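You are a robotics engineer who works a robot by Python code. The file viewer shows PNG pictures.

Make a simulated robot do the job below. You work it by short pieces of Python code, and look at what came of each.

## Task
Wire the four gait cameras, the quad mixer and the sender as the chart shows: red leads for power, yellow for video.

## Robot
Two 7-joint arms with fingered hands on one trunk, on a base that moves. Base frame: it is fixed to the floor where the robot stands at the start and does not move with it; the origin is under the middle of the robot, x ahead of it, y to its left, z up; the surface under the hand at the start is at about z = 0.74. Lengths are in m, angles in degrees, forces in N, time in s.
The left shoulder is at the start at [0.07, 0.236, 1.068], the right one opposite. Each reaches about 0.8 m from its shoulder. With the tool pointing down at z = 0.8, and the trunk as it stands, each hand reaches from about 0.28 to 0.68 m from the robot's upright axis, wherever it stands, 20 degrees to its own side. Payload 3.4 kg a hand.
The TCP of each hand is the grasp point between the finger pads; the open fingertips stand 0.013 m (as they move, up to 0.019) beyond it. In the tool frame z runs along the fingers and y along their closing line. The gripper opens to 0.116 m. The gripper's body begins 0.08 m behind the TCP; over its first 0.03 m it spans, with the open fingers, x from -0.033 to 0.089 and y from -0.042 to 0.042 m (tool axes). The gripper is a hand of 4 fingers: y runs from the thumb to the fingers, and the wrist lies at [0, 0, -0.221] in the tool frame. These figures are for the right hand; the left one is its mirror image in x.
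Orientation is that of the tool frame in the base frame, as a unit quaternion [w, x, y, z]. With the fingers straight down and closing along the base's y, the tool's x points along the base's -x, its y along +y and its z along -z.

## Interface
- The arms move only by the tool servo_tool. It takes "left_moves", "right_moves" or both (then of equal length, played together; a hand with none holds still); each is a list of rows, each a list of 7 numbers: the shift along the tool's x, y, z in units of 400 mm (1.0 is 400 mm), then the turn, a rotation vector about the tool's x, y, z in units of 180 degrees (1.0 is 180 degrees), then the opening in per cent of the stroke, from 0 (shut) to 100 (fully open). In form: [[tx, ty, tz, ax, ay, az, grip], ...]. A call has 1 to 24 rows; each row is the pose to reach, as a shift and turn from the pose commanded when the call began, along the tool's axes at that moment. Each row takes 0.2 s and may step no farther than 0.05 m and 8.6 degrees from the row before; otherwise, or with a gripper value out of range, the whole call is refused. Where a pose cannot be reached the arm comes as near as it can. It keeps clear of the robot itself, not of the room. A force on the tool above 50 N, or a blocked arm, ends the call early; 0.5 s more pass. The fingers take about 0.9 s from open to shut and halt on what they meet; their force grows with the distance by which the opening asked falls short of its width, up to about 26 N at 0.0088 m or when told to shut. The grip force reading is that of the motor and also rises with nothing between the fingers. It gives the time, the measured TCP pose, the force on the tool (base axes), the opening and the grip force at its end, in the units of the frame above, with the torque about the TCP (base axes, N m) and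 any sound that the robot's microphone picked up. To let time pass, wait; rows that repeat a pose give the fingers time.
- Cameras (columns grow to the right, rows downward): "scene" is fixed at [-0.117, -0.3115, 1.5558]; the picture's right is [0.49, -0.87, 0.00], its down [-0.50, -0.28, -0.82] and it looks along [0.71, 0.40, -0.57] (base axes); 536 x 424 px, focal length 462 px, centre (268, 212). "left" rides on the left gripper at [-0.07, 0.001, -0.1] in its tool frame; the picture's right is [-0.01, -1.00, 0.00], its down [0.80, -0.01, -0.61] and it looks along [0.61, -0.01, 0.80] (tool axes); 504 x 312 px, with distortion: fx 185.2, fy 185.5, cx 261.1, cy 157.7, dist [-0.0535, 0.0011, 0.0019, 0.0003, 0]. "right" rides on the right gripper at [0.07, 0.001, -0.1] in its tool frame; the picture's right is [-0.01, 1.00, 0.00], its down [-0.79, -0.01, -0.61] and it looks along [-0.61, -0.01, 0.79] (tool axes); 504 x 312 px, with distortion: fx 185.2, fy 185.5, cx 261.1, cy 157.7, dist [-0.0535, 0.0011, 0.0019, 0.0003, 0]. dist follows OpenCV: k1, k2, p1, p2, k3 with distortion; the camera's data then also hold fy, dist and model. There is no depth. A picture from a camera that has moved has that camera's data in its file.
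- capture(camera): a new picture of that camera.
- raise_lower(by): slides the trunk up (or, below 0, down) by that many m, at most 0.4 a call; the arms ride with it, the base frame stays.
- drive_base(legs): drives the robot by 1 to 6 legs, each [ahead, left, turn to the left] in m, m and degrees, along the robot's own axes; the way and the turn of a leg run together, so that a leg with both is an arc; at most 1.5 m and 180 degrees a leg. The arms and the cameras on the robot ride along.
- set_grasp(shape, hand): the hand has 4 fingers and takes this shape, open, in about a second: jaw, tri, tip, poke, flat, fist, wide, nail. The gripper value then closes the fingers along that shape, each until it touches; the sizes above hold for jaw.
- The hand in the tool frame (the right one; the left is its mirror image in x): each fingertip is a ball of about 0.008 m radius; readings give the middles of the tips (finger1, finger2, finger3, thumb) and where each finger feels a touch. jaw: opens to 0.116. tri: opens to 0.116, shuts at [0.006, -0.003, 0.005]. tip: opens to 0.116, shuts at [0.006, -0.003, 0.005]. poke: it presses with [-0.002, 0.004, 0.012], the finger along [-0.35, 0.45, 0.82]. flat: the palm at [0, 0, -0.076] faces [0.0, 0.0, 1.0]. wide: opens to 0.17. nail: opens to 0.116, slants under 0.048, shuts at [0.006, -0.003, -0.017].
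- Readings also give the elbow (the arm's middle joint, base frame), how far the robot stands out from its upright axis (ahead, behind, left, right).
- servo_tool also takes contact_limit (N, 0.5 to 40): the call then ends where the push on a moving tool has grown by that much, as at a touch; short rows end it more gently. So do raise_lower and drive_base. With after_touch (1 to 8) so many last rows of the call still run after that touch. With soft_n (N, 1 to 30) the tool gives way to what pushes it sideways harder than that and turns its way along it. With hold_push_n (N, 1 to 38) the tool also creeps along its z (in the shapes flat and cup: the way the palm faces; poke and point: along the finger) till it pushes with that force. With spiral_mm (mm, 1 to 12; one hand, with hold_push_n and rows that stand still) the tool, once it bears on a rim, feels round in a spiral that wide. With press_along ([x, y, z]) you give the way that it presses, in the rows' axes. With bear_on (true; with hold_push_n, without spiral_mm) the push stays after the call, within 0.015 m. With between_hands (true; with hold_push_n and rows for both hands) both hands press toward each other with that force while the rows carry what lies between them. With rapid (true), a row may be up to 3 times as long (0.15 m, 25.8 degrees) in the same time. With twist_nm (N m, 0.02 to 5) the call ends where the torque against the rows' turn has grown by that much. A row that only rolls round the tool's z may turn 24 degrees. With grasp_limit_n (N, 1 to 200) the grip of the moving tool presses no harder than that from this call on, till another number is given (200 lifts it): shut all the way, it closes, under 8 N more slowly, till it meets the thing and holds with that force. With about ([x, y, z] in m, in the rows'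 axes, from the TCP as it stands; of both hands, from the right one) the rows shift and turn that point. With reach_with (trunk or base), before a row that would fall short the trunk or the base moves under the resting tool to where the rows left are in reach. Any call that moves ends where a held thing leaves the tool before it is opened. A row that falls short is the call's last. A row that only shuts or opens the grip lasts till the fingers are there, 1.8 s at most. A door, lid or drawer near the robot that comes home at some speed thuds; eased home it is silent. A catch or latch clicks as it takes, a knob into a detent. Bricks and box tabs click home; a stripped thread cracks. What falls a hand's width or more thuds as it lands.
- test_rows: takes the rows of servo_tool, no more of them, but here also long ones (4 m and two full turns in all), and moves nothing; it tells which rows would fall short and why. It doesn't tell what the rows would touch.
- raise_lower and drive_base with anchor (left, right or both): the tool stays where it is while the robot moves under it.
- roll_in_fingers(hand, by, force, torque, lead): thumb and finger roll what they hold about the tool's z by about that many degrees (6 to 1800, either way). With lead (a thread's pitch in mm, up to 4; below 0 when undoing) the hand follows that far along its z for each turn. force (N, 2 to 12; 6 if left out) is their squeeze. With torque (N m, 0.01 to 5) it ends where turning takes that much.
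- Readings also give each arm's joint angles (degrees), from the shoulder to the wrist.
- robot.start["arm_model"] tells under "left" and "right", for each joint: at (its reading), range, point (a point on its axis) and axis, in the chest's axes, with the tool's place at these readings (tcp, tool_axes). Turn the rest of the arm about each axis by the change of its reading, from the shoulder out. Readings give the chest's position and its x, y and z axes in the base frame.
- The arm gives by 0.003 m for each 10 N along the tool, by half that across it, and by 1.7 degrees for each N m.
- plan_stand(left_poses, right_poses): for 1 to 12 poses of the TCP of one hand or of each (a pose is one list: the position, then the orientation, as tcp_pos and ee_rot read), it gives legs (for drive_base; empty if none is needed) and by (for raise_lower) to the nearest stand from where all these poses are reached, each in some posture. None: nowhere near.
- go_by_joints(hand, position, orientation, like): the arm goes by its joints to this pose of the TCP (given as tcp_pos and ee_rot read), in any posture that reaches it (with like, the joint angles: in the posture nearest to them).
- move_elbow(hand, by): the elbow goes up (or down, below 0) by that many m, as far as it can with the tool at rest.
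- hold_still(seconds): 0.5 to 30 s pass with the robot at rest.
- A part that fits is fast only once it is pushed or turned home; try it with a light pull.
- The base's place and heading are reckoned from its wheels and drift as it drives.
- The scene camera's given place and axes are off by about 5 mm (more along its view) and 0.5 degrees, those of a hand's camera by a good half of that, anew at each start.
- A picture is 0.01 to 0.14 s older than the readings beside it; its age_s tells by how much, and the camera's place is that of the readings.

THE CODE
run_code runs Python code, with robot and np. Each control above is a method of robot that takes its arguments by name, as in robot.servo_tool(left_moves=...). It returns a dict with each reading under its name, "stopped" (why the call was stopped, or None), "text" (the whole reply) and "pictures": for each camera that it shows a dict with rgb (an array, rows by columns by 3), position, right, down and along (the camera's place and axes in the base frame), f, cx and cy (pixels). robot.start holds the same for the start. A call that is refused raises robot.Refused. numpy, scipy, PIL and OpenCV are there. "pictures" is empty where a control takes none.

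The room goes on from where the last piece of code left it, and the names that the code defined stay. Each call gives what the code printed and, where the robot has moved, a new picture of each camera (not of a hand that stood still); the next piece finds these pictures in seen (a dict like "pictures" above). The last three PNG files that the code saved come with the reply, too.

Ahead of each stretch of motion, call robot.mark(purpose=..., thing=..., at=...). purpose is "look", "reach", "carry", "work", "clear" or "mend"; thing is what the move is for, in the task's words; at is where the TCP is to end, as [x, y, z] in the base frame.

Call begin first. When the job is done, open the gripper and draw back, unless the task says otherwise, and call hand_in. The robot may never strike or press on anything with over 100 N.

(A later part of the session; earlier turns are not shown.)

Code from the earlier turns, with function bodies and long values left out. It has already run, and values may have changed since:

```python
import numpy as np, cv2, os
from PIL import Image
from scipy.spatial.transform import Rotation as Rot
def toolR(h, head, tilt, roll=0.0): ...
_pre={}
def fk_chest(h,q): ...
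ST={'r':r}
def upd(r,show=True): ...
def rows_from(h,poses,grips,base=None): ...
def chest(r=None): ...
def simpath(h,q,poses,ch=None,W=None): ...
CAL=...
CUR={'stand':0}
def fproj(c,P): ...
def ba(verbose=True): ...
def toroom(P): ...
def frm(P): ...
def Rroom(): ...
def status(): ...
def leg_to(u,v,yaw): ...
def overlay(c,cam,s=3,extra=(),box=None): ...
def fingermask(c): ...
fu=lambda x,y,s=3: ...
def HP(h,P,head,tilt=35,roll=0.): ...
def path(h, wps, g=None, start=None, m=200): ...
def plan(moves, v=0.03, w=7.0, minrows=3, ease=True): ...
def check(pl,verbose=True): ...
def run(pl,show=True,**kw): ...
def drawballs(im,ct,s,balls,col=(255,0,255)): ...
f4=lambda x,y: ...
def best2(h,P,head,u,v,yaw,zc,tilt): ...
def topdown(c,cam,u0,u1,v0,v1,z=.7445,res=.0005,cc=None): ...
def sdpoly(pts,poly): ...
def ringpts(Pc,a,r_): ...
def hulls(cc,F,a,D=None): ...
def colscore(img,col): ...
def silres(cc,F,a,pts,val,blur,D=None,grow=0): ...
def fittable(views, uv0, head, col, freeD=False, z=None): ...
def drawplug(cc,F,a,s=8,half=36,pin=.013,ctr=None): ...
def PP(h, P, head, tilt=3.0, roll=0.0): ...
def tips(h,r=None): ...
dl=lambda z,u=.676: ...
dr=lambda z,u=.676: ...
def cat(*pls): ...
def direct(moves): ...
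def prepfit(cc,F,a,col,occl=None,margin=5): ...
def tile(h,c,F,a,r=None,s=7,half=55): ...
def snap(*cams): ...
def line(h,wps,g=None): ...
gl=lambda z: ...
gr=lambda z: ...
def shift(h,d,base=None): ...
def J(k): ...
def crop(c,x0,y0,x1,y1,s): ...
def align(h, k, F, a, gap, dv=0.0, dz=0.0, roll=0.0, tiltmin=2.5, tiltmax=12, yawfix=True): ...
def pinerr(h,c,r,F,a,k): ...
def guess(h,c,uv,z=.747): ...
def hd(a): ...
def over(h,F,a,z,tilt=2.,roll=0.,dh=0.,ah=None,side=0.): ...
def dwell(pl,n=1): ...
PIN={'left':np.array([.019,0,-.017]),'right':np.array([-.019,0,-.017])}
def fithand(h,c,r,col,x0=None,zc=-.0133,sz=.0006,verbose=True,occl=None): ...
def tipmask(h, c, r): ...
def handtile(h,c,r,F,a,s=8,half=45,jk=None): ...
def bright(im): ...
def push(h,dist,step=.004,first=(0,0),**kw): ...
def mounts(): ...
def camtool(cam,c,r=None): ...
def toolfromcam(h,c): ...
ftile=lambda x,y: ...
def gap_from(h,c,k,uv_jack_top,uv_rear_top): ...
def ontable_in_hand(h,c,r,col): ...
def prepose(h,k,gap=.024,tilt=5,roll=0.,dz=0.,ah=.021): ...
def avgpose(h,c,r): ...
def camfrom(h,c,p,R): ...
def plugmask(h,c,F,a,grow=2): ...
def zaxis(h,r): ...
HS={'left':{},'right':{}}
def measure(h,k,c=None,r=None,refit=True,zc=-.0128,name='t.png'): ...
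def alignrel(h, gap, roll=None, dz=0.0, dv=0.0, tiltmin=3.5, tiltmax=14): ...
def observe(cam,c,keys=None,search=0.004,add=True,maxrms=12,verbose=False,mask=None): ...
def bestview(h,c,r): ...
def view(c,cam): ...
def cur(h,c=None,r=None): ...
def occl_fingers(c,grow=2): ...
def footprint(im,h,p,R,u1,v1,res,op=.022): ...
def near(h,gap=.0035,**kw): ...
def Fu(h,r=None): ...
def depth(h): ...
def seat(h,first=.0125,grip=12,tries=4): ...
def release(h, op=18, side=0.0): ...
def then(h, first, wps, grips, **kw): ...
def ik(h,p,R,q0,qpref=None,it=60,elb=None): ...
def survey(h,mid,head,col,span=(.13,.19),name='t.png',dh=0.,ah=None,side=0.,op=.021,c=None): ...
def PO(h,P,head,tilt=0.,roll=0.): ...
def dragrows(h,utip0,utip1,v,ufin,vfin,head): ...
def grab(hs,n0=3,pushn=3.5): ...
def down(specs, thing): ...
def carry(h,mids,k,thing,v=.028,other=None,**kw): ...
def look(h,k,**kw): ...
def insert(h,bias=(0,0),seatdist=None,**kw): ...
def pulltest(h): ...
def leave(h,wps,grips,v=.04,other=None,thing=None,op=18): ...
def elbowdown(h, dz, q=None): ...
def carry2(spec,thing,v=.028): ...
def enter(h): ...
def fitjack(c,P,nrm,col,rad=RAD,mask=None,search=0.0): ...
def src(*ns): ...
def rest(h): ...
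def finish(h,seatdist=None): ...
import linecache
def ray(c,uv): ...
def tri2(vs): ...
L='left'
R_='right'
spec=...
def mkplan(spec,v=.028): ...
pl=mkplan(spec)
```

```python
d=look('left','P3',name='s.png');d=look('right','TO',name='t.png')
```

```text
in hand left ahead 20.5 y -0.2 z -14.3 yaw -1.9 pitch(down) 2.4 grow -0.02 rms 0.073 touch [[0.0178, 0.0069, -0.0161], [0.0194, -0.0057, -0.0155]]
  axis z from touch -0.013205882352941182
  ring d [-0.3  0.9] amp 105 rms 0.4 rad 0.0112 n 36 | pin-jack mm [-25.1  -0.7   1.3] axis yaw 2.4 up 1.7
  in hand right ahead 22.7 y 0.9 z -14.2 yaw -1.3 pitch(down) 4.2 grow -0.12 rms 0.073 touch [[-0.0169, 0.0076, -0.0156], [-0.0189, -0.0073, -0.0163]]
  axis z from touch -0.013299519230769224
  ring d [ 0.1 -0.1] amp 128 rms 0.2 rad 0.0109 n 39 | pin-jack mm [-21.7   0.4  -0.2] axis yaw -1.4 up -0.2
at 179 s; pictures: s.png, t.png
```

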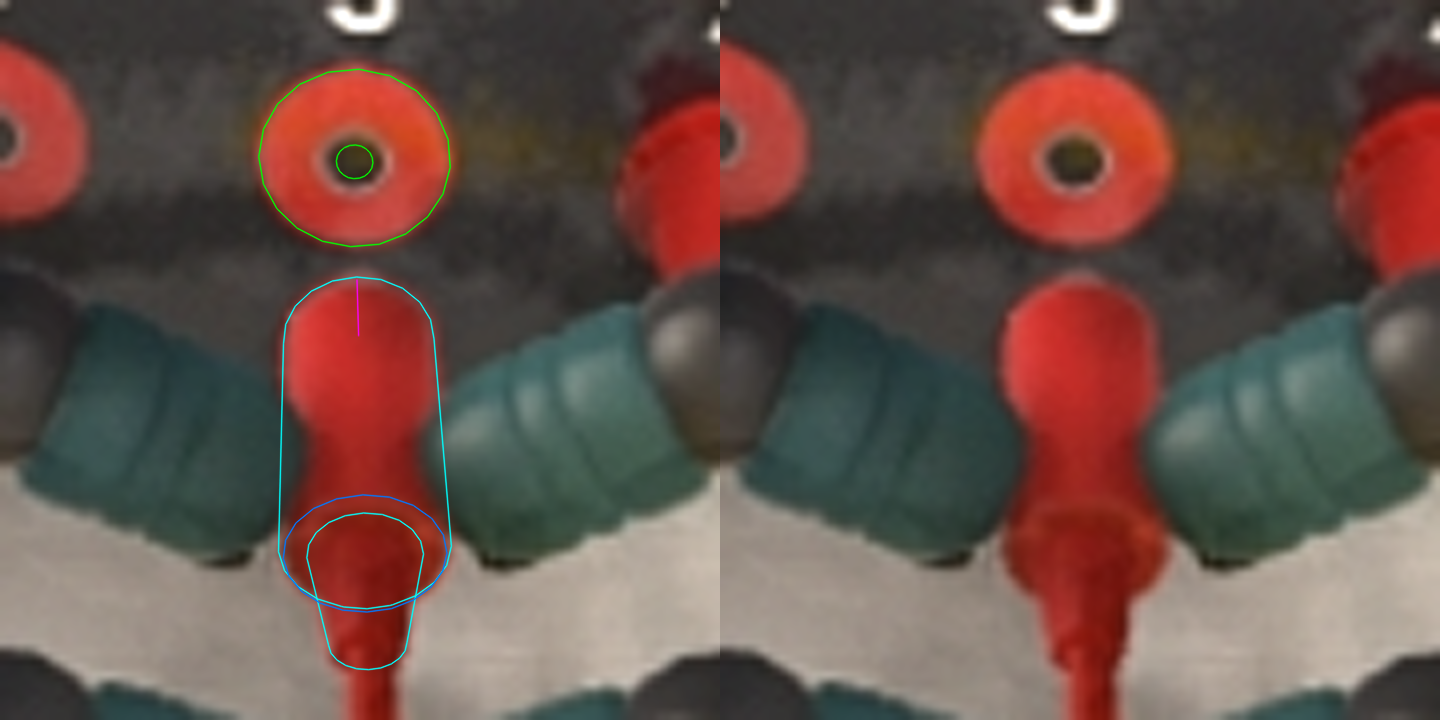

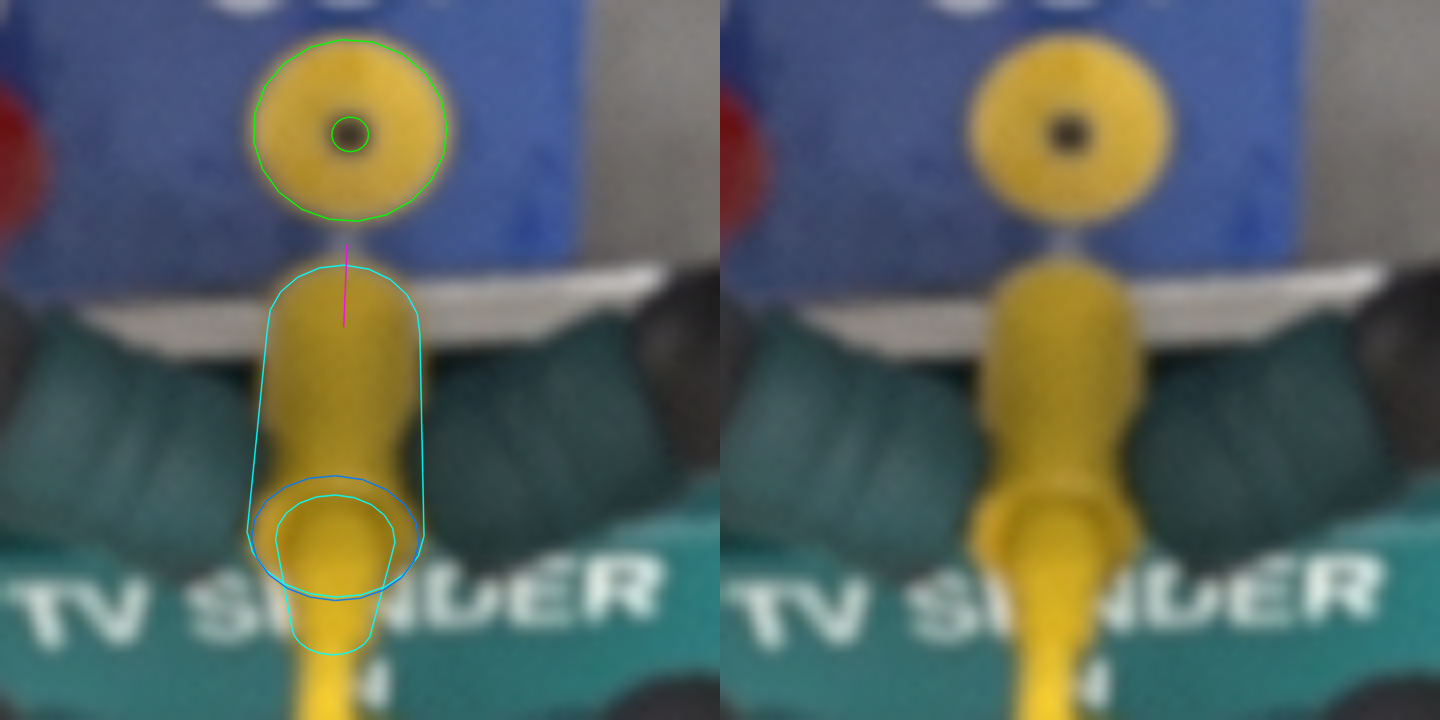

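```python
ok=insert('right');print(ok);status()
```

```text
ring d [-0.2 -0.4] amp 99 rms 0.2 rad 0.0108 n 32 | pin-jack mm [-4.5 -0.8 -0.4] axis yaw 0.1 up -0.2
  enter: depth 6.4 F [-2.4 -0.2 -0.4] gf 5.2  None
  went [ 9.2 -0.   1.6] F [-12.3   0.1   1.1] M [-0.01, -0.2, -0.02] gf 12.4 |  {'left_touch': [None, [0.0184, 0.0073, -0.0166], [0.0193, -0.0054, -0.0165], None], 'right_touch': [None, [-0.0181, 0.0074, -0.0166], [-0.0197, -0.0067, -0.0162], None], 'heard': 'snap'}
  seat: depth 15.5
  pull 6.4 mm -> -0.0 N None
  pull 7.7 mm -> 2.9 N None
True
t 184.6 stopped: None | base [0.3017, 0.111, -10.4] chest [0.3019, 0.111, 1.2525] {'left_touch': [None, [0.0173, 0.0074, -0.0157], [0.0193, -0.006, -0.0166], None], 'right_touch': [None, [-0.018, 0.007, -0.0166], [-0.0185, -0.0055, -0.0163], None], "right joints allow a turn about the tool's z of": [230.0, -130.0]}
  left uvz [0.6958 0.4487 0.7563] q [ 10  41 -30  92  43 -76 -67] elb [0.397 0.568 1.041] F [ 0.8  0.6 -0.8] open 0.0 gf 5.2
  right uvz [ 0.7283 -0.0452  0.8629] q [ 26  39 -39 103  46 -93 -53] elb [ 0.458 -0.229  1.062] F [2.9 1.2 1.6] open 0.0 gf 12.1
at 185 s; pictures: scene, right, a.png
```

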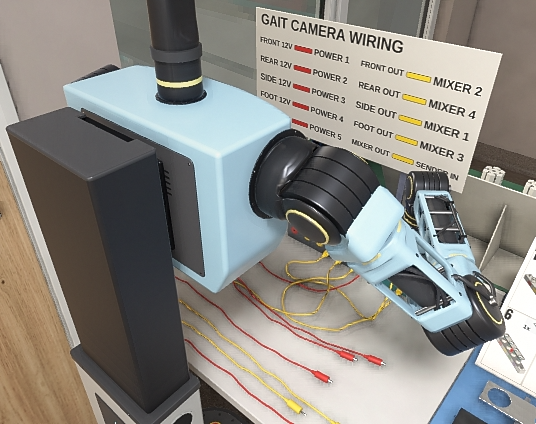

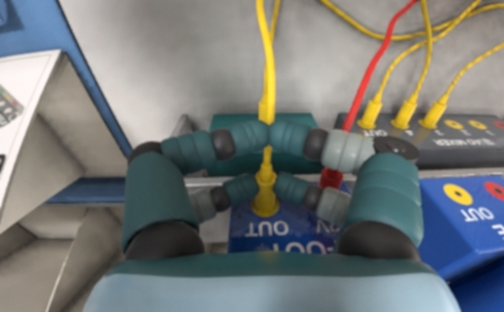

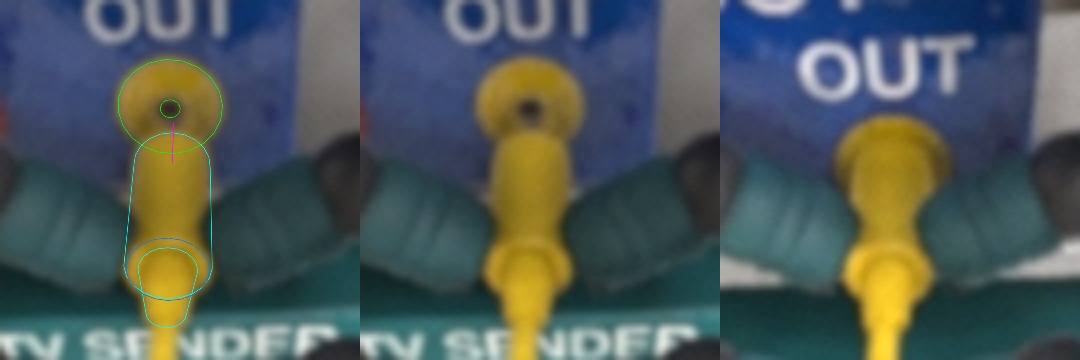

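```python
sc=seen['scene']
Image.fromarray(topdown(sc,'scene',0.30,0.80,-0.25,0.45,res=.0006)).save('t.png')
for px,hd_,col in [((346,355),-85,'r'),((374,360),-88,'r'),((322,377),-90,'r'),((295,406),-90,'y')]:
    g=guess('scene',sc,px);fittable([('scene',sc)],g[:2],hd_,col)
```

```text
plug mid (0.5230, -0.0384) head -80.2 grow 1.21 rms 0.311 []
  plug mid (0.5486, -0.0919) head -77.1 grow 0.07 rms 0.080 []
  plug mid (0.4437, -0.0313) head -83.1 grow -0.08 rms 0.075 []
  plug mid (0.3563, -0.0298) head -90.5 grow 0.12 rms 0.065 []
at 185 s; pictures: t.png
```

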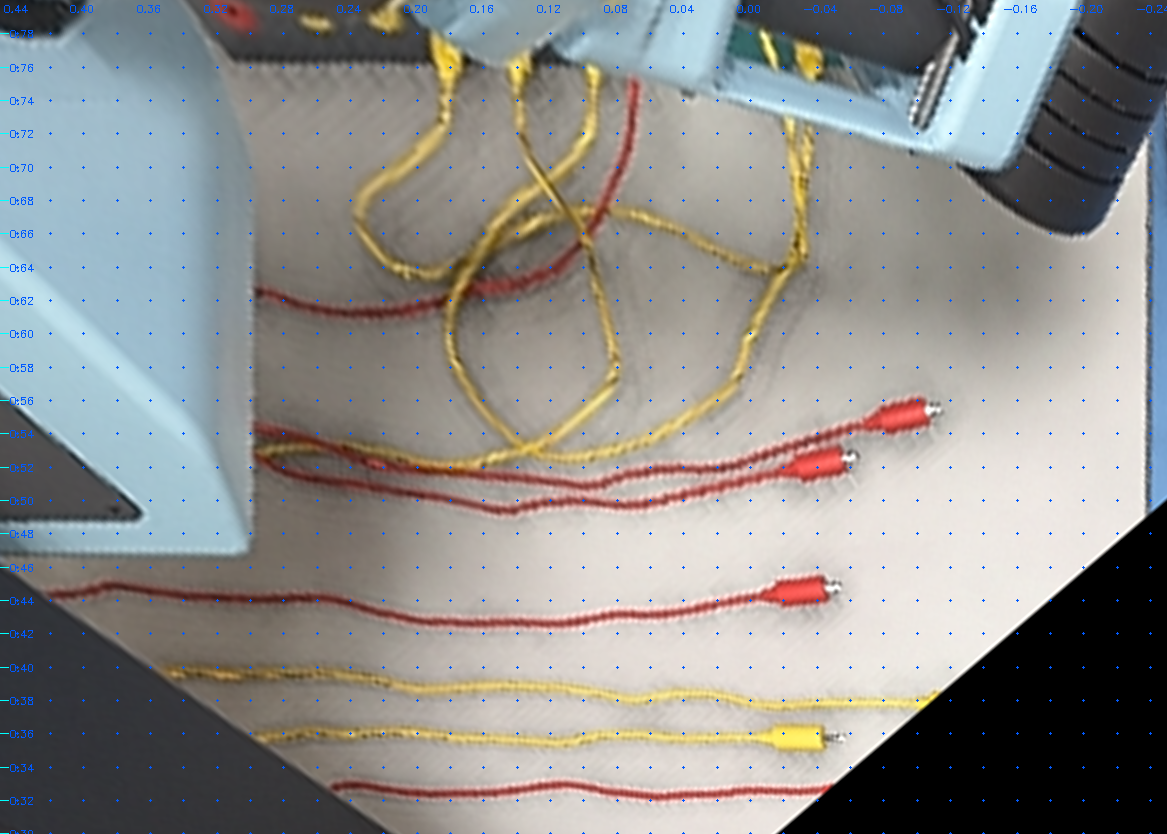

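```python
ok=insert('left',bias=(.0005,0));print(ok);status()
```

```text
ring d [0.  0.5] amp 52 rms 0.3 rad 0.0107 n 28 | pin-jack mm [-2.8  0.9 -0.8] axis yaw -0.1 up 1.1
  enter: depth 3.0 F [-4.8  0.2 -0.4] gf 4.8  None
  went [ 8.2 -1.1 -1.6] F [-14.7   1.    1.9] M [-0.07, -0.21, 0.01] gf 12.6 |  {'left_touch': [None, [0.0178, 0.007, -0.0164], [0.0195, -0.0052, -0.0165], None], 'right_touch': [None, [-0.0183, 0.0065, -0.0163], [-0.0196, -0.0062, -0.0162], None], 'heard': 'snap'}
  seat: depth 11.2
  pull 7.4 mm -> -1.5 N None
  pull 9.3 mm -> 3.2 N None
True
t 190.1 stopped: None | base [0.3016, 0.111, -10.4] chest [0.3016, 0.1104, 1.2543] {'left_touch': [None, [0.018, 0.0069, -0.0157], [0.019, -0.0053, -0.0161], None], 'right_touch': [None, [-0.0181, 0.0073, -0.0165], [-0.0189, -0.0052, -0.0162], None], "left joints allow a turn about the tool's z of": [110.0, -250.0]}
  left uvz [0.7308 0.4511 0.7564] q [ 17  37 -32  83  43 -77 -72] elb [0.429 0.556 1.045] F [ 3.2 -0.3 -0.3] open 0.0 gf 12.5
  right uvz [ 0.7294 -0.0464  0.8636] q [ 26  39 -39 103  46 -93 -52] elb [ 0.458 -0.232  1.061] F [2.2 1.  1.9] open 0.0 gf 12.0
at 190 s; pictures: scene, left, a.png
```

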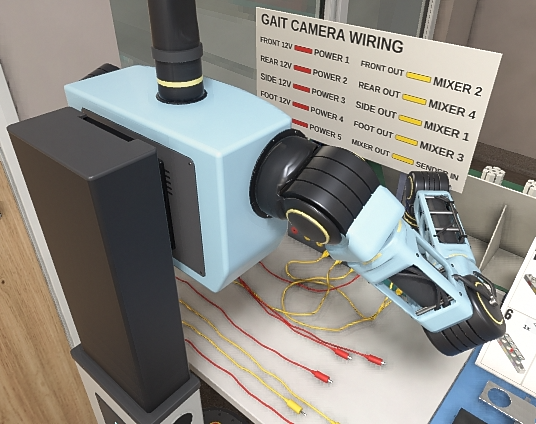

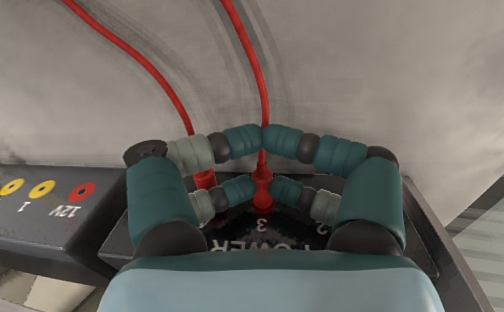

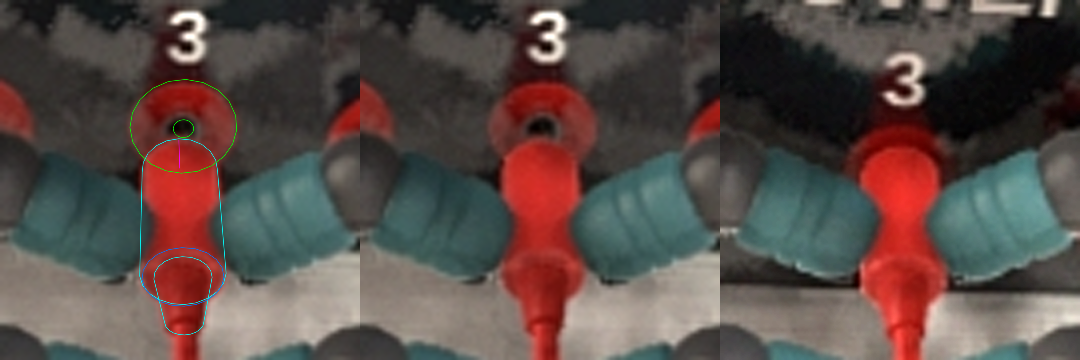

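```python
names=[]
for i in range(1,130):
    for l in linecache.getlines('code%d'%i):
        if l.startswith('def '):names.append((i,l[4:l.index('(')]))
print(names)
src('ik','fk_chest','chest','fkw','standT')
print(_pre['right'][5],_pre['left'][5])
```

```text
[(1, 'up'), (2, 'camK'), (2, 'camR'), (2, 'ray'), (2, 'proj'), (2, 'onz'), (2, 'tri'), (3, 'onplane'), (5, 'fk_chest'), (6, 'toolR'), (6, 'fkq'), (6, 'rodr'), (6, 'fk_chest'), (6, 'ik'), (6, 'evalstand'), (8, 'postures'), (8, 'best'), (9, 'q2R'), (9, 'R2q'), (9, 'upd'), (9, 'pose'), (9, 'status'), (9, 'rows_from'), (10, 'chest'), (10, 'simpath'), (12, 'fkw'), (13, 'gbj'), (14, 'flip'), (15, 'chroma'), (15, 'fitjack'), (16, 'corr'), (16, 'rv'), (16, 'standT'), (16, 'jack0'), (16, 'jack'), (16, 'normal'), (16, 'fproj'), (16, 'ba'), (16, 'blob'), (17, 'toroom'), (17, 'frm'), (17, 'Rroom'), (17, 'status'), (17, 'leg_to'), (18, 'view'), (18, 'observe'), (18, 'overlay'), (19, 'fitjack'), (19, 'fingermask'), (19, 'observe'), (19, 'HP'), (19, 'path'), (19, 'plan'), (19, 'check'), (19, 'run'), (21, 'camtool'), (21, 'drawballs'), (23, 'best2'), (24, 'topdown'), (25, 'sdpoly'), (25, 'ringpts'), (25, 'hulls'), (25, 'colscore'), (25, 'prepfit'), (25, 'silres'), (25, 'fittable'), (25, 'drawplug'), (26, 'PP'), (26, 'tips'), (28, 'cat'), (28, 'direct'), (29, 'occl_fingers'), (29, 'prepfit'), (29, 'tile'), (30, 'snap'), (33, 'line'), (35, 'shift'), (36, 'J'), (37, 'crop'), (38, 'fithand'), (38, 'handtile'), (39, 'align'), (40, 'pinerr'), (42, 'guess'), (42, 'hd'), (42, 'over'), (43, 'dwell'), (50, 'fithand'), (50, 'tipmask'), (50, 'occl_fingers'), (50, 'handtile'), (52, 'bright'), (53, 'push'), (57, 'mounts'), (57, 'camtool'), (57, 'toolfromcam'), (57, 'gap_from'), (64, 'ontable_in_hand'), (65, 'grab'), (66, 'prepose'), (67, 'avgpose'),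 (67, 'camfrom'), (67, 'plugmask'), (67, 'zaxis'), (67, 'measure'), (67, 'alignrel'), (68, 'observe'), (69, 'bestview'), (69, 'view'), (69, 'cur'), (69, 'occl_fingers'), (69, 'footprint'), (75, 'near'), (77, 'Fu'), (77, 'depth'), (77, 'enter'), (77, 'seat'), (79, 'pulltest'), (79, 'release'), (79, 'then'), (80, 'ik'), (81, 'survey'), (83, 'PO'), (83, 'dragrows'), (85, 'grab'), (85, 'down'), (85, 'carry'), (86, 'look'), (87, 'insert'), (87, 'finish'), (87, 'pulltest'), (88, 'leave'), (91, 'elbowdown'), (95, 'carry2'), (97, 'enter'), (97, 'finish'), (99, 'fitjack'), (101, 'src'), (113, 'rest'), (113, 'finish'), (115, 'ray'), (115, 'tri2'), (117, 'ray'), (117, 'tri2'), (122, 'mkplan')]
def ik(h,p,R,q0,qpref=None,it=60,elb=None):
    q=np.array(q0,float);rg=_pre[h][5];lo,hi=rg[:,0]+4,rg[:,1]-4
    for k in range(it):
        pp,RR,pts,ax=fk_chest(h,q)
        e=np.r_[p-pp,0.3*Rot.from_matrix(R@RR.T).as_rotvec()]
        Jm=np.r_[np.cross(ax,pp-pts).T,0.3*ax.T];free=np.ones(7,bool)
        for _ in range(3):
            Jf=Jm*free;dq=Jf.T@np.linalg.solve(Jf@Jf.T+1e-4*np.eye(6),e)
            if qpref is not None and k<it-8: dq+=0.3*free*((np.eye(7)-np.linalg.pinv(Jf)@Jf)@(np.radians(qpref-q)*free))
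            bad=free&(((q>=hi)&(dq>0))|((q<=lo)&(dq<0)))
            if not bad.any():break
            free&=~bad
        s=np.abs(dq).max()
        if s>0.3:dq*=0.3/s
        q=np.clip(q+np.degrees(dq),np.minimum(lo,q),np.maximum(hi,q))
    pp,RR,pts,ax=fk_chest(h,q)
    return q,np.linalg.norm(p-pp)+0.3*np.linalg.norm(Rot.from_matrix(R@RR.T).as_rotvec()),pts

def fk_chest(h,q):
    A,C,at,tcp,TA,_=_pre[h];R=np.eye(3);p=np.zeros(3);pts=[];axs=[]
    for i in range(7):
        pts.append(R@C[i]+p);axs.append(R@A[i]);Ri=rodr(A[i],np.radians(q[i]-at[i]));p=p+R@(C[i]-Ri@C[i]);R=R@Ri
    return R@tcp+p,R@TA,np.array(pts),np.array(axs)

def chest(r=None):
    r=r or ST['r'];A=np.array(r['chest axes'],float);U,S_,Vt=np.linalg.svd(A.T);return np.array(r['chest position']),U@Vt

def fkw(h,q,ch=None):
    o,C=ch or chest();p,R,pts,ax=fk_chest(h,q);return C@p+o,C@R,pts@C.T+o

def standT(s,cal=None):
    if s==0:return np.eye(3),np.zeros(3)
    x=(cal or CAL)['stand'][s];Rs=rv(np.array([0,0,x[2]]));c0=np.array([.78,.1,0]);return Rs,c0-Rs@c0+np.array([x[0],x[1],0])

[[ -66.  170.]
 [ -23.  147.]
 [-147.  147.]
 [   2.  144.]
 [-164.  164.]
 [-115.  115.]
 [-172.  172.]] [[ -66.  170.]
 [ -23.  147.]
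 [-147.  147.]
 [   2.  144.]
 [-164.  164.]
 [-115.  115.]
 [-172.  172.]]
at 190 s; pictures: none, as the robot has not moved
```

```python
import time
def roompose(h,P,head,tilt,roll=0.):
    R=toolR(h,head,tilt,roll);return np.array(P,float)-R@PIN[h],R
def sweep(h,p,R,q0):
    q,e,pts=ik(h,p,R,q0,q0,it=22)
    if e>.003:return []
    out=[(q,pts)]
    for sg in(1,-1):
        qq=q.copy();prev=None
        for i in range(14):
            pp,RR,pt,ax=fk_chest(h,qq);Jm=np.r_[np.cross(ax,pp-pt).T,ax.T];nv=np.linalg.svd(Jm)[2][-1]
            if prev is None:nv=nv*sg*np.sign(nv[2])
            elif nv@prev<0:nv=-nv
            prev=nv;qq,e,pt=ik(h,p,R,qq+nv*9,None,it=2)
            if e>.003:break
            out.append((qq.copy(),pt))
    return out
Q0={'right':np.array([20,30,-40,95,38,-85,-30.]),'left':np.array([0,35,-15,95,38,-82,-30.])}
def score(h,P,head,tilt,u,v,yaw,zc):
    Rb=Rot.from_euler('z',yaw,degrees=True).as_matrix();o=np.array([u,v,zc]);rg=_pre[h][5];p,R=roompose(h,P,head,tilt);b=(-99,None,None)
    for q,pts in sweep(h,(p-o)@Rb,Rb.T@R,Q0[h]):
        el=Rb@pts[3]+o;m=min((q-rg[:,0]).min(),(rg[:,1]-q).min(),q[3]-20,(0.62-el[1])*400,(el[2]-.86)*300,q[1]+8)
        if m>b[0]:b=(m,q,el)
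    return b
def jp(k):return (0.748,J(k)[1],J(k)[2]+.004)
IT=[('r'+k,'right',jp(k),0,4) for k in('SO','S12','M2','M1','M12','RO','R12','F12')]+[(n,'right',(u,v,.75),hd_,0) for n,u,v,hd_ in[('6r',.55,-.085,-78),('5r',.52,-.03,-80),('4r',.444,-.025,-83),('3r',.38,-.118,-90),('2r',.356,-.024,-90),('1r',.33,-.17,-90)]]
IT+=[('l'+k,'left',jp(k),0,4) for k in('M1','RO','P5','P2','P1','FO')]+[(n,'left',(u,v,.75),hd_,0) for n,u,v,hd_ in[('6l',.565,.51,90),('7l',.485,.468,105),('4l',.445,.575,92),('3l',.41,.483,90),('2l',.364,.578,90),('1l',.328,.43,90)]]
print(' '*24,' '.join('%4s'%i[0] for i in IT))
t0=time.time()
for stn in[(.27,.165,0,1.254),(.27,.165,15,1.254),(.28,.18,15,1.254),(.30,.19,15,1.254),(.28,.18,22,1.254),(.28,.19,30,1.254),(.28,.18,22,1.31),(.24,.18,22,1.254)]:
    print('%-24s'%(stn,),' '.join('%4.0f'%score(*i[1:],*stn)[0] for i in IT))
print(time.time()-t0)
```

```text
rSO rS12  rM2  rM1 rM12  rRO rR12 rF12   6r   5r   4r   3r   2r   1r  lM1  lRO  lP5  lP2  lP1  lFO   6l   7l   4l   3l   2l   1l
(0.27, 0.165, 0, 1.254)    31   22    3   -8  -99   -3  -99  -99   31   28   20   16   16   17   30   40   36   33   32   19   33   24   19   11    8    4
(0.27, 0.165, 15, 1.254)   38   43   28   19    9   22   12  -99   23   21   16   16   16   20    6   18   24   31   31   25   31   32   33   23   21   16
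(0.28, 0.18, 15, 1.254)    34   39   31   23   13   25   16  -99   22   19   15   17   16   22    5   17   24   28   28   22   29   30   31   21   19   16
(0.3, 0.19, 15, 1.254)     29   34   35   27   17   28   19  -99   21   18   15   18   17   24    7   18   27   28   28   18   29   28   28   19   16   14
(0.28, 0.18, 22, 1.254)    28   32   42   34   24   36   27  -99   21   17   15   18   17   25   -8    6   12   24   25   24   29   30   32   24   26   17
(0.28, 0.19, 30, 1.254)    20   24   46   47   39   40   41    3    8   16   15   22   19   21  -99   -9   -6    5    5   14   28   29   31   28   29   19
(0.28, 0.18, 22, 1.31)     35   40   36   28   18   33   24  -99   34   31   28   32   30   35  -99    3    2   10    0   24   32   35   35   37   32   30
(0.24, 0.18, 22, 1.254)    36   41   39   32   22   35   25  -99   25   21   16   17   15   23  -99   -3   -2    5   -8   20   30   30   30   29   30   20
20.43264365196228
at 190 s; pictures: none, as the robot has not moved
```

```python
sub=[i for i in IT if i[0] in('rM12','rR12','lM1','lRO','lP5','3r','4r','2l','1l','lFO')]
print(' '*28,' '.join('%4s'%i[0] for i in sub))
for u in(.27,.30):
  for v,yaw in[(.165,14),(.19,10),(.21,6),(.19,13)]:
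    for zc in(1.2,1.254,1.3):
        stn=(u,v,yaw,zc);print('%-28s'%(stn,),' '.join('%4.0f'%score(*i[1:],*stn)[0] for i in sub))
for i in sub[:5]:
    b=score(*i[1:],.28,.18,14,1.254);print(i[0],np.round(b[1]),np.round(b[2],3))
```

```text
rM12 rR12   4r   3r  lM1  lRO  lP5  lFO   2l   1l
(0.27, 0.165, 14, 1.2)         12   12    4    4   13   21   31   18   15    4
(0.27, 0.165, 14, 1.254)        7   10   16   16    8   20   26   24   20   16
(0.27, 0.165, 14, 1.3)         -2    7   27   27    0   17   20   29   24   24
(0.27, 0.19, 10, 1.2)          11   11    5  -99   14   23   29   14   11  -99
(0.27, 0.19, 10, 1.254)         6    9   16   16   10   22   29   19   15   15
(0.27, 0.19, 10, 1.3)          -2    7   27   27    3   19   24   26   18   20
(0.27, 0.21, 6, 1.2)            9   10    5  -99   17   26   27   11    7  -99
(0.27, 0.21, 6, 1.254)          4    7   17   17   13   24   29   16   10   12
(0.27, 0.21, 6, 1.3)           -5    5   28   28    6   22   28   23   14   15
(0.27, 0.19, 13, 1.2)          16   16    4  -99   10   19   28   15   12    4
(0.27, 0.19, 13, 1.254)        11   14   16   17    5   17   24   22   17   16
(0.27, 0.19, 13, 1.3)           5   12   27   28   -4   14   19   26   21   22
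(0.3, 0.165, 14, 1.2)          14   14  -99    4   17   25   31   15   13  -99
(0.3, 0.165, 14, 1.254)        10   12   15   16   13   24   31   21   16   15
(0.3, 0.165, 14, 1.3)           4    9   26   27    8   22   26   27   20   20
(0.3, 0.19, 10, 1.2)           14   13  -99    5   19   27   27   10    7  -99
(0.3, 0.19, 10, 1.254)          9   11   15   17   15   25   30   18   11   10
(0.3, 0.19, 10, 1.3)            3    9   26   27   10   23   29   23   15   17
(0.3, 0.21, 6, 1.2)            12   11    4  -99   21   29   24    8    1  -99
(0.3, 0.21, 6, 1.254)           8   10   16   17   17   27   29   15    6    7
(0.3, 0.21, 6, 1.3)             2    7   27   28   12   25   30   20   11   13
(0.3, 0.19, 13, 1.2)           18   17  -99    5   14   22   29   13   10  -99
(0.3, 0.19, 13, 1.254)         14   16   15   17   10   21   28   18   14   12
(0.3, 0.19, 13, 1.3)            9   14   26   28    5   19   25   25   17   18
rM12 [ 54.   4. -90.  59.  55. -69. -14.] [0.616 0.031 1.093]
rR12 [ 66.   6. -90.  73.  64. -80.  -7.] [0.647 0.026 1.144]
4r [ -4.  66. -77. 129.   9. -63.  88.] [ 0.458 -0.264  1.116]
3r [  21.   78. -120.  128.  -11.  -49.  117.] [ 0.481 -0.284  1.174]
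lM1 [ 54.  -1. -91.  56.  55. -68. -40.] [0.51  0.445 1.093]
at 190 s; pictures: none, as the robot has not moved
```

```python
def hypo(h,P,head,tilt,stn,roll=0.):
    # pose that has, to the present chest, the relation that the room pose would have to the stand stn
    u,v,yaw,zc=stn;Rb=Rot.from_euler('z',yaw,degrees=True).as_matrix();o=np.array([u,v,zc]);p,R=roompose(h,P,head,tilt,roll);oc,C=chest()
    return oc+C@((p-o)@Rb),C@Rb.T@R
def trows(h,ps):
    r=robot.test_rows(**{h+'_moves':rows_from(h,ps,[20]*len(ps))});return r['text']
print(toroom(chest()[0]),np.degrees(np.arctan2(*(chest()[1][:,0]@Rroom())[[1,0]])))
for stn in[(.285,.19,14,1.24),(.285,.19,18,1.254)]:
  for h,k in[('right','M12'),('right','R12'),('left','M1'),('left','RO')]:
    P=jp(k);ps=[hypo(h,(P[0]-.1,P[1]+(-.1 if h=='right' else .1),P[2]+.03),0,4,stn),hypo(h,(P[0]-.04,P[1],P[2]),0,4,stn),hypo(h,P,0,4,stn)]
    print(stn,h,k,trows(h,ps))
```

```text
[0.2723 0.1627 1.2543] 0.28653569551883756
(0.285, 0.19, 14, 1.24) right M12 every row is in reach
right fingertips at the last pose, as now bent (base frame): [[0.731, 0.041, 0.785], [0.768, 0.03, 0.789], [0.758, 0.008, 0.789], [0.726, 0.03, 0.785]]
(0.285, 0.19, 14, 1.24) right R12 every row is in reach
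right fingertips at the last pose, as now bent (base frame): [[0.741, 0.061, 0.893], [0.777, 0.05, 0.896], [0.768, 0.028, 0.896], [0.736, 0.05, 0.893]]
(0.285, 0.19, 14, 1.24) left M1 every row is in reach
left fingertips at the last pose, as now bent (base frame): [[0.706, -0.013, 0.787], [0.738, -0.033, 0.791], [0.747, -0.013, 0.792], [0.711, -0.002, 0.787]]
(0.285, 0.19, 14, 1.24) left RO every row is in reach
left fingertips at the last pose, as now bent (base frame): [[0.715, 0.008, 0.895], [0.748, -0.012, 0.898], [0.757, 0.008, 0.899], [0.72, 0.019, 0.895]]
(0.285, 0.19, 18, 1.254) right M12 every row is in reach
right fingertips at the last pose, as now bent (base frame): [[0.725, 0.011, 0.771], [0.761, -0.003, 0.775], [0.75, -0.024, 0.775], [0.72, 0.0, 0.771]]
(0.285, 0.19, 18, 1.254) right R12 every row is in reach
right fingertips at the last pose, as now bent (base frame): [[0.736, 0.03, 0.879], [0.772, 0.017, 0.882], [0.761, -0.004, 0.882], [0.731, 0.02, 0.879]]
(0.285, 0.19, 18, 1.254) left M1 every row is in reach
left fingertips at the last pose, as now bent (base frame): [[0.696, -0.041, 0.773], [0.727, -0.064, 0.777], [0.737, -0.044, 0.778], [0.701, -0.031, 0.773]]
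(0.285, 0.19, 18, 1.254) left RO every row is in reach
left fingertips at the last pose, as now bent (base frame): [[0.707, -0.021, 0.881], [0.738, -0.043, 0.884], [0.748, -0.024, 0.885], [0.713, -0.01, 0.881]]
at 190 s; pictures: scene
```

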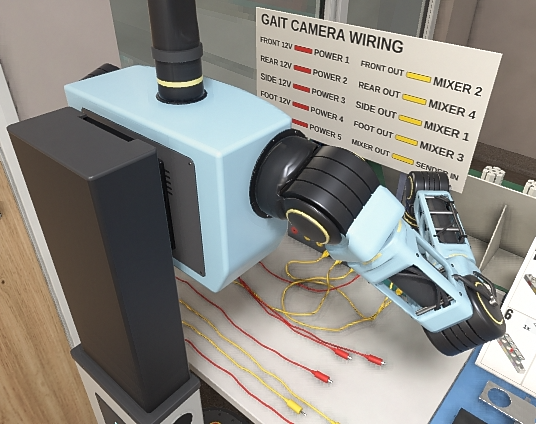

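```python
def leave2(spec,thing,v=.04,op=18,go=True):
    pl={}
    for h,(wps,g) in spec.items():pl.update(then(h,release(h,op),wps,g,v=v))
    n_=max(len(x[0]) for x in pl.values())
    for h,(wps,g) in spec.items():
        if len(pl[h][0])<n_:pl.update(then(h,release(h,op),wps,g,v=v,minrows=n_-4))
    n_=max(len(x[0]) for x in pl.values())
    for h in spec:pl.update(dwell({h:pl[h]},n_-len(pl[h][0])))
    ok=check(pl)
    if not go:return pl
    assert ok
    robot.mark(purpose="clear",thing=thing,at=[float(x) for x in pl['right'][0][-1][0]]);return run(pl)
B=(.285,.19,15.)
def predrive(P,head,stn):
    o=toroom(chest()[0]);y0=np.degrees(np.arctan2(*(chest()[1][:,0]@Rroom())[[1,0]]));dy=stn[2]-y0
    d=Rot.from_euler('z',-dy,degrees=True).apply([P[0]-stn[0],P[1]-stn[1],0]);return (o[0]+d[0],o[1]+d[1],P[2]),head-dy
Pl,hl=predrive((.565,.51,.80),90,B);print(Pl,hl)
spec={L:([PP(L,(.715,.448,.815),8,3,-2),PP(L,(.665,.425,.818),42,1),PP(L,Pl,hl,0)],[20]*3),
      R_:([PP(R_,(.71,-.075,.906),-10,2,1),PP(R_,(.63,-.115,.875),-48,0),PP(R_,(.565,-.092,.82),-74,0),PP(R_,(.55,-.085,.79),-78,0)],[20]*4)}
pl=leave2(spec,'',go=False)
Q=simpath('left',ST['r']['left_joint angles'],pl['left'][0]);el=toroom(Q[-1][2]);o=toroom(chest()[0])
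print('left elbow after drive',Rot.from_euler('z',15,degrees=True).apply(el-o)+np.array([B[0],B[1],o[2]]),leg_to(*B))
```

```text
(np.float64(0.6243468987794041), np.float64(0.40108195768058824), 0.8) 75.28653569551884
  sim left 17 rows end q [ -5  26 -21 111  23 -95  12] margins [ 61  49 115  33 120  20  99] err 0.0000 elbow v 0.51..0.57 zmin 1.00
  sim right 17 rows end q [-17  41 -25 122  27 -86  27] margins [ 49  62 108  18 116  16 119] err 0.0000 elbow v -0.28..-0.23 zmin 1.04
left elbow after drive [0.263  0.5442 1.0033] [0.016280329151368032, 0.024882163710949198, 14.993589813849358]
at 190 s; pictures: none, as the robot has not moved
```

```python
leave2(spec,'plugs in POWER 3 and FOOT OUT, on to the red lead for POWER 5')
robot.mark(purpose="reach",thing="red lead for POWER 5 and MIXER 12V",at=[float(x) for x in PP(L,(.565,.51,.80),90,0)[0]])
r=upd(robot.drive_base(legs=[leg_to(*B)],anchor='right'))
```

```text
sim left 17 rows end q [ -5  26 -21 111  23 -95  12] margins [ 61  49 115  33 120  20  99] err 0.0000 elbow v 0.51..0.57 zmin 1.00
  sim right 17 rows end q [-17  41 -25 122  27 -86  27] margins [ 49  62 108  18 116  16 119] err 0.0000 elbow v -0.28..-0.23 zmin 1.04
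t 194.1 stopped: None | base [0.3015, 0.111, -10.4] chest [0.3001, 0.1105, 1.2531] {"left joints allow a turn about the tool's z of": [210.0, -120.0], "right joints allow a turn about the tool's z of": [140.0, -230.0]}
  left uvz [0.6146 0.3834 0.7836] q [ -6  26 -20 112  22 -96  12] elb [0.337 0.512 1.   ] F [-0.1 -0.1  0.5] open 0.0231 gf 0.0
  right uvz [ 0.5429 -0.0672  0.7734] q [-18  41 -24 122  26 -86  26] elb [ 0.302 -0.241  1.042] F [ 0.1  0.1 -0.4] open 0.023 gf 0.1
  miss left [-4.9  0.7  0.6] mm [ 0.1  0.1 -0.3]
  miss right [-3.1 -0.8  0.4] mm [0.  0.  0.4]
t 196.9 stopped: None | base [0.3124, 0.1352, 4.5] chest [0.3186, 0.1329, 1.2539] {}
  left uvz [0.561  0.4893 0.784 ] q [ -6  26 -20 112  22 -96  12] elb [0.26  0.541 1.004] F [ 0.6 -0.8 -0.1] open 0.0231 gf 0.2
  right uvz [ 0.5426 -0.0683  0.7717] q [-54  51   1 130  30 -68  36] elb [ 0.347 -0.257  1.134] F [0.6 0.  0. ] open 0.023 gf 0.0
at 197 s; pictures: scene, right, left
```

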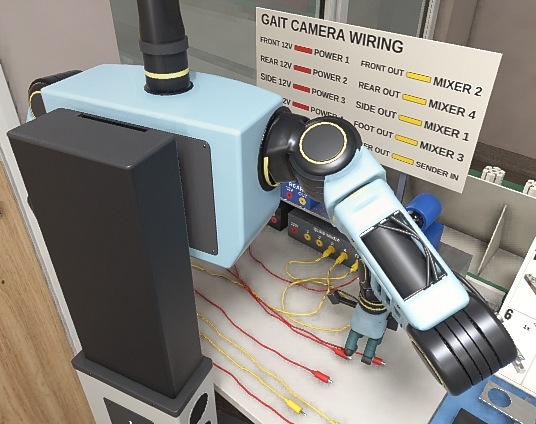

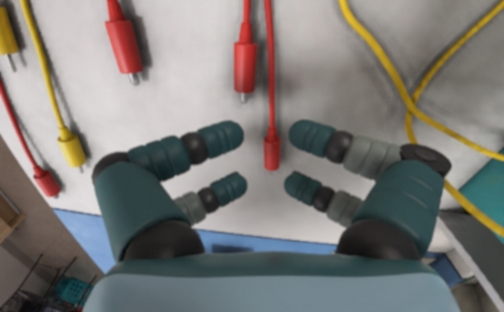

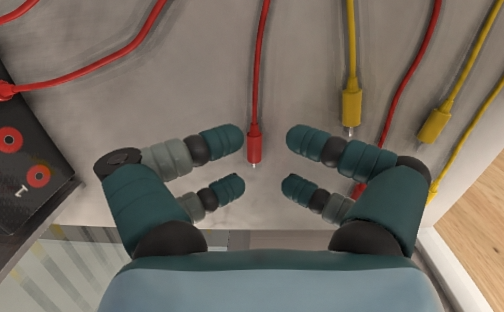

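```python
CAL['stand'][2]=CAL['stand'][1].copy();CUR['stand']=2
cl=robot.capture(camera='left')['pictures']['left'];cr=robot.capture(camera='right')['pictures']['right']
print(cl['position'],seen['left']['position'],cr['position'],seen['right']['position'])
o_=observe('left',cl,search=.012,add=False);print({k:(np.round(f['d']*1000,1),round(f['amp']),round(f['rms'],1)) for k,f in o_.items()})
F,a=survey('right',guess('right',cur('right',cr),(272,153))[:2],-78,'r',c=cr,name='t.png')
F,a=survey('left',guess('left',cur('left',cl),(254,148))[:2],90,'r',c=cl,name='s.png')
```

```text
[0.6319 0.3113 0.8833] [0.6319 0.3113 0.8833] [ 0.5266 -0.0953  0.8715] [ 0.5266 -0.0953  0.8715]
{'P1': (array([-2.5, -0.8]), 91, np.float64(7.1)), 'P2': (array([-2.7, -0.7]), 106, np.float64(7.2))}
  plug mid (0.5538, -0.0888) head -77.3 grow -0.21 rms 0.072 []
  plug mid (0.5679, 0.5128) head 89.0 grow -0.18 rms 0.066 []
at 197 s; pictures: t.png, s.png
```

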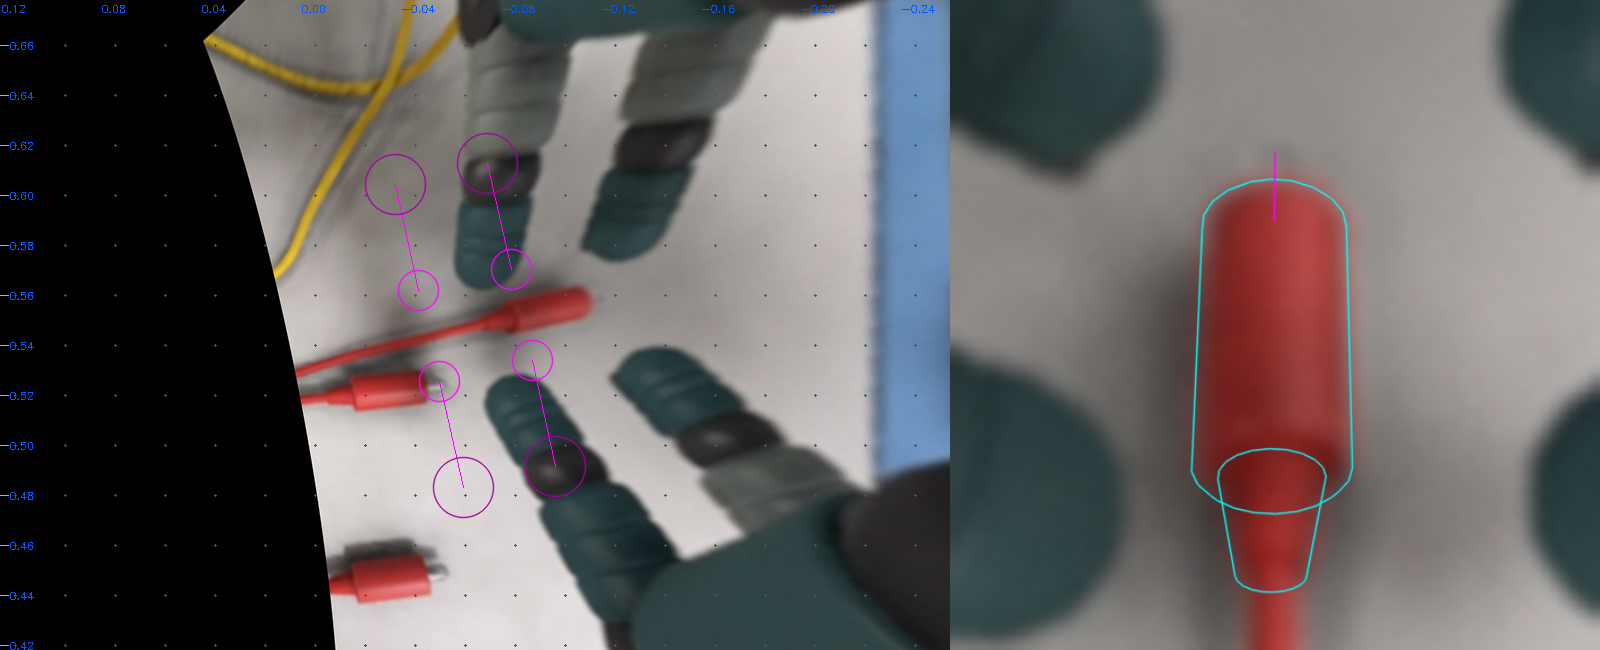

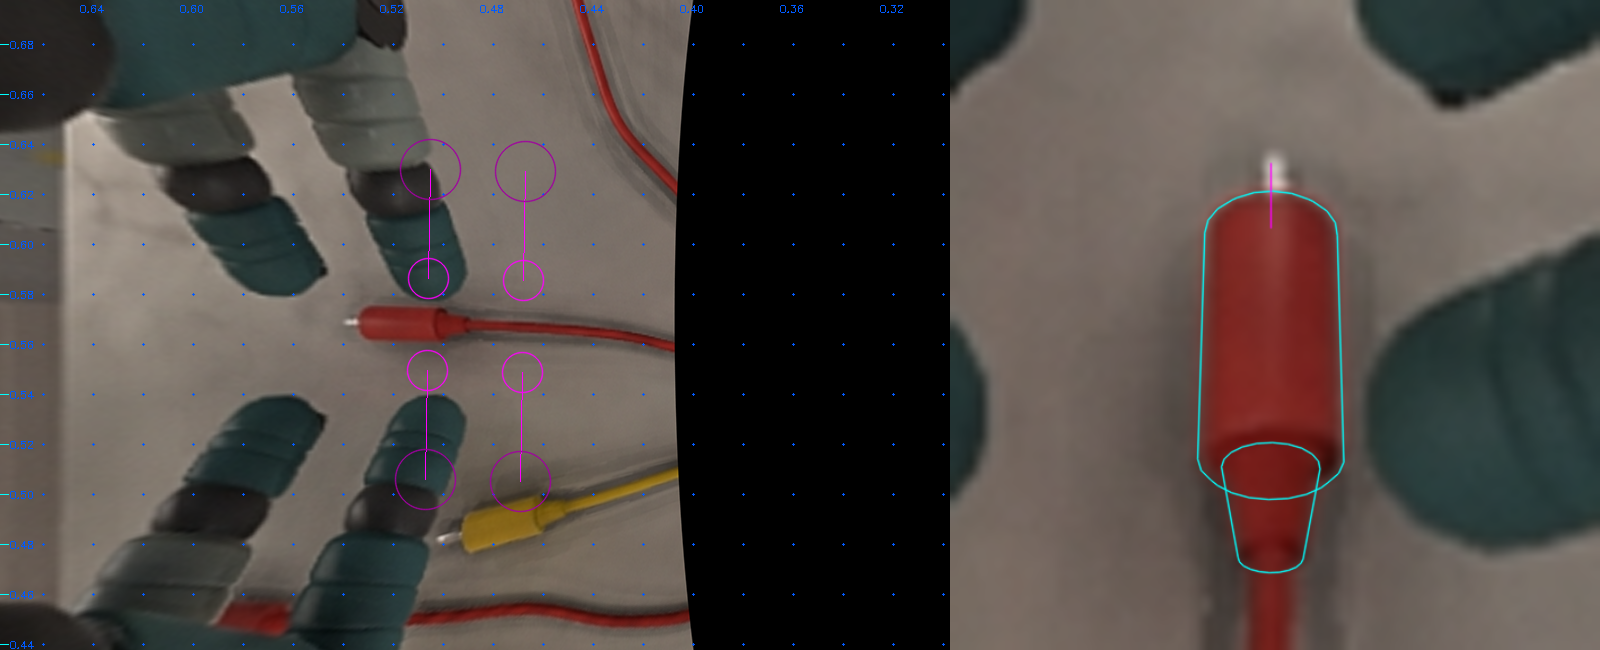

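```python
observe('left',cl,search=.012);ba(False);print(CAL['stand'])
cvr=cur('right',cr)
F5,a5=fittable([('right',cvr)],guess('right',cvr,(245,66))[:2],-80,'r');print('L5r front',toroom(F5),'pin tip',toroom(F5+a5*.009))
F,a=survey('right',guess('right',cvr,(272,153))[:2],-78,'r',c=cr,name='t.png',dh=6,ah=.0185,span=(.07,.10))
for dh,ah in[(0,.021),(6,.0185),(8,.0185),(6,.017)]:
    p,R=over('right',F,a,.749,0,dh=dh,ah=ah);t_=toroom(p+R@np.array([.019,-.0185,-.017]));t2=toroom(p+R@np.array([.019,.0185,-.017]));tip=toroom(F5+a5*.009)
    print(dh,ah,t_,t2,np.round(np.linalg.norm((t_-tip)[:2])*1000,1),np.round(np.linalg.norm((t2-tip)[:2])*1000,1))
F,a=survey('left',guess('left',cur('left',cl),(254,148))[:2],90,'r',c=cl,name='s.png',span=(.07,.10))
```

```text
{1: array([-0.0037, -0.0052, -0.0072]), 2: array([-0.0026, -0.0022, -0.0095])}
  plug mid (0.5223, -0.0241) head -83.8 grow -0.32 rms 0.162 []
L5r front [ 0.5238 -0.0385  0.747 ] pin tip [ 0.5248 -0.0474  0.747 ]
  plug mid (0.5536, -0.0853) head -77.4 grow -0.21 rms 0.072 []
0 0.021 [ 0.5259 -0.0459  0.749 ] [ 0.562  -0.0378  0.749 ] 1.9 38.4
6 0.0185 [ 0.5231 -0.0512  0.749 ] [ 0.5582 -0.0394  0.749 ] 4.2 34.3
8 0.0185 [ 0.5221 -0.0523  0.749 ] [ 0.5567 -0.0393  0.749 ] 5.6 32.9
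6 0.017 [ 0.5234 -0.0527  0.749 ] [ 0.5585 -0.0409  0.749 ] 5.5 34.3
  plug mid (0.5690, 0.5164) head 88.9 grow -0.18 rms 0.066 []
at 197 s; pictures: t.png, s.png
```

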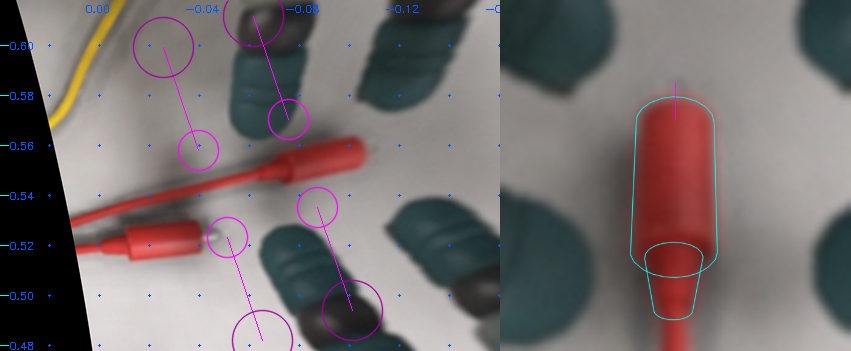

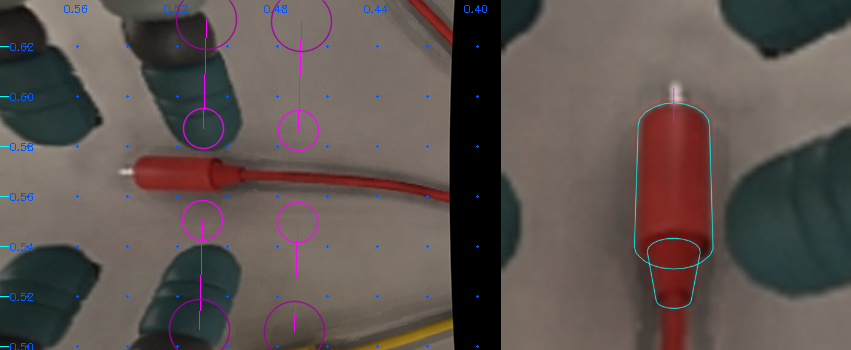

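```python
Fr,ar=HS[R_]['tF'],HS[R_]['ta'];Fl,al=HS[L]['tF'],HS[L]['ta']
mv={R_:([over(R_,Fr,ar,.769,0,dh=2,ah=.0105),over(R_,Fr,ar,.7535,0,dh=2,ah=.0105),over(R_,Fr,ar,.7508,0,dh=2,ah=.0135),over(R_,Fr,ar,.7505,0,dh=2,ah=.0205)],[19]*4),
    L:([over(L,Fl,al,.778,0),over(L,Fl,al,.763,0),over(L,Fl,al,.756,0),over(L,Fl,al,.7525,0)],[19]*4)}
pl=plan(mv,v=.012,minrows=7);assert check(pl)
robot.mark(purpose="reach",thing="red lead for POWER 5 and MIXER 12V, both plugs",at=[float(x) for x in pl[R_][0][-1][0]])
run(pl);print(tips(R_),tips(L))
ok=grab([L,R_]);print(ok)
```

```text
sim right 7 rows end q [-46  49  -8 122  28 -65  32] margins [ 13  72 139  15 133  47 137] err 0.0000 elbow v -0.26..-0.24 zmin 1.11
  sim left 7 rows end q [ -4  24 -23 101  20 -87   9] margins [ 61  47 124  34 142  20 161] err 0.0000 elbow v 0.54..0.54 zmin 1.00
t 199.2 stopped: None | base [0.3124, 0.1352, 4.5] chest [0.3183, 0.1332, 1.2539] {"left joints allow a turn about the tool's z of": [210.0, -120.0], "right joints allow a turn about the tool's z of": [150.0, -230.0]}
  left uvz [0.567  0.4919 0.735 ] q [ -5  24 -23 102  20 -87  10] elb [0.27  0.538 0.999] F [0.1 0.4 0.4] open 0.0226 gf 0.1
  right uvz [ 0.5491 -0.0607  0.7339] q [-47  49  -7 122  28 -65  32] elb [ 0.352 -0.243  1.105] F [-0.5 -1.2 -0.3] open 0.023 gf 0.1
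  miss right [1.5 0.4 0.4] mm [ 0.4  0.  -0.2]
  miss left [-1.6  1.  -0.5] mm [0.  0.  0.4]
[[ 0.5628 -0.0373  0.7515]
 [ 0.5723 -0.0744  0.751 ]
 [ 0.5345 -0.0843  0.7505]
 [ 0.5259 -0.0469  0.752 ]] [[0.5861 0.4726 0.7521]
 [0.5861 0.5104 0.7532]
 [0.5474 0.5111 0.752 ]
 [0.5478 0.4736 0.7518]]
  left tips z [0.7485 0.7507 0.7495 0.7492] y [ 0.007   0.0119 -0.0127 -0.0062] F [1.5, -0.2, 2.1] gf 4.5 open 0.0006 zaxis -0.013899082568807338 [None, [0.0182, 0.0069, -0.016], [0.0193, -0.0068, -0.0167], None] None 201.6
  right tips z [0.7481 0.7489 0.7482 0.7482] y [ 0.0078  0.0138 -0.013  -0.0062] F [-0.2, 0.3, 2.1] gf 5.2 open 0.001 zaxis -0.014810769230769228 [[0.0173, 0.0034, -0.0126], [-0.0181, 0.007, -0.0161], [-0.0189, -0.0068, -0.0166], None] None 201.6
True
at 202 s; pictures: scene, right, left
```

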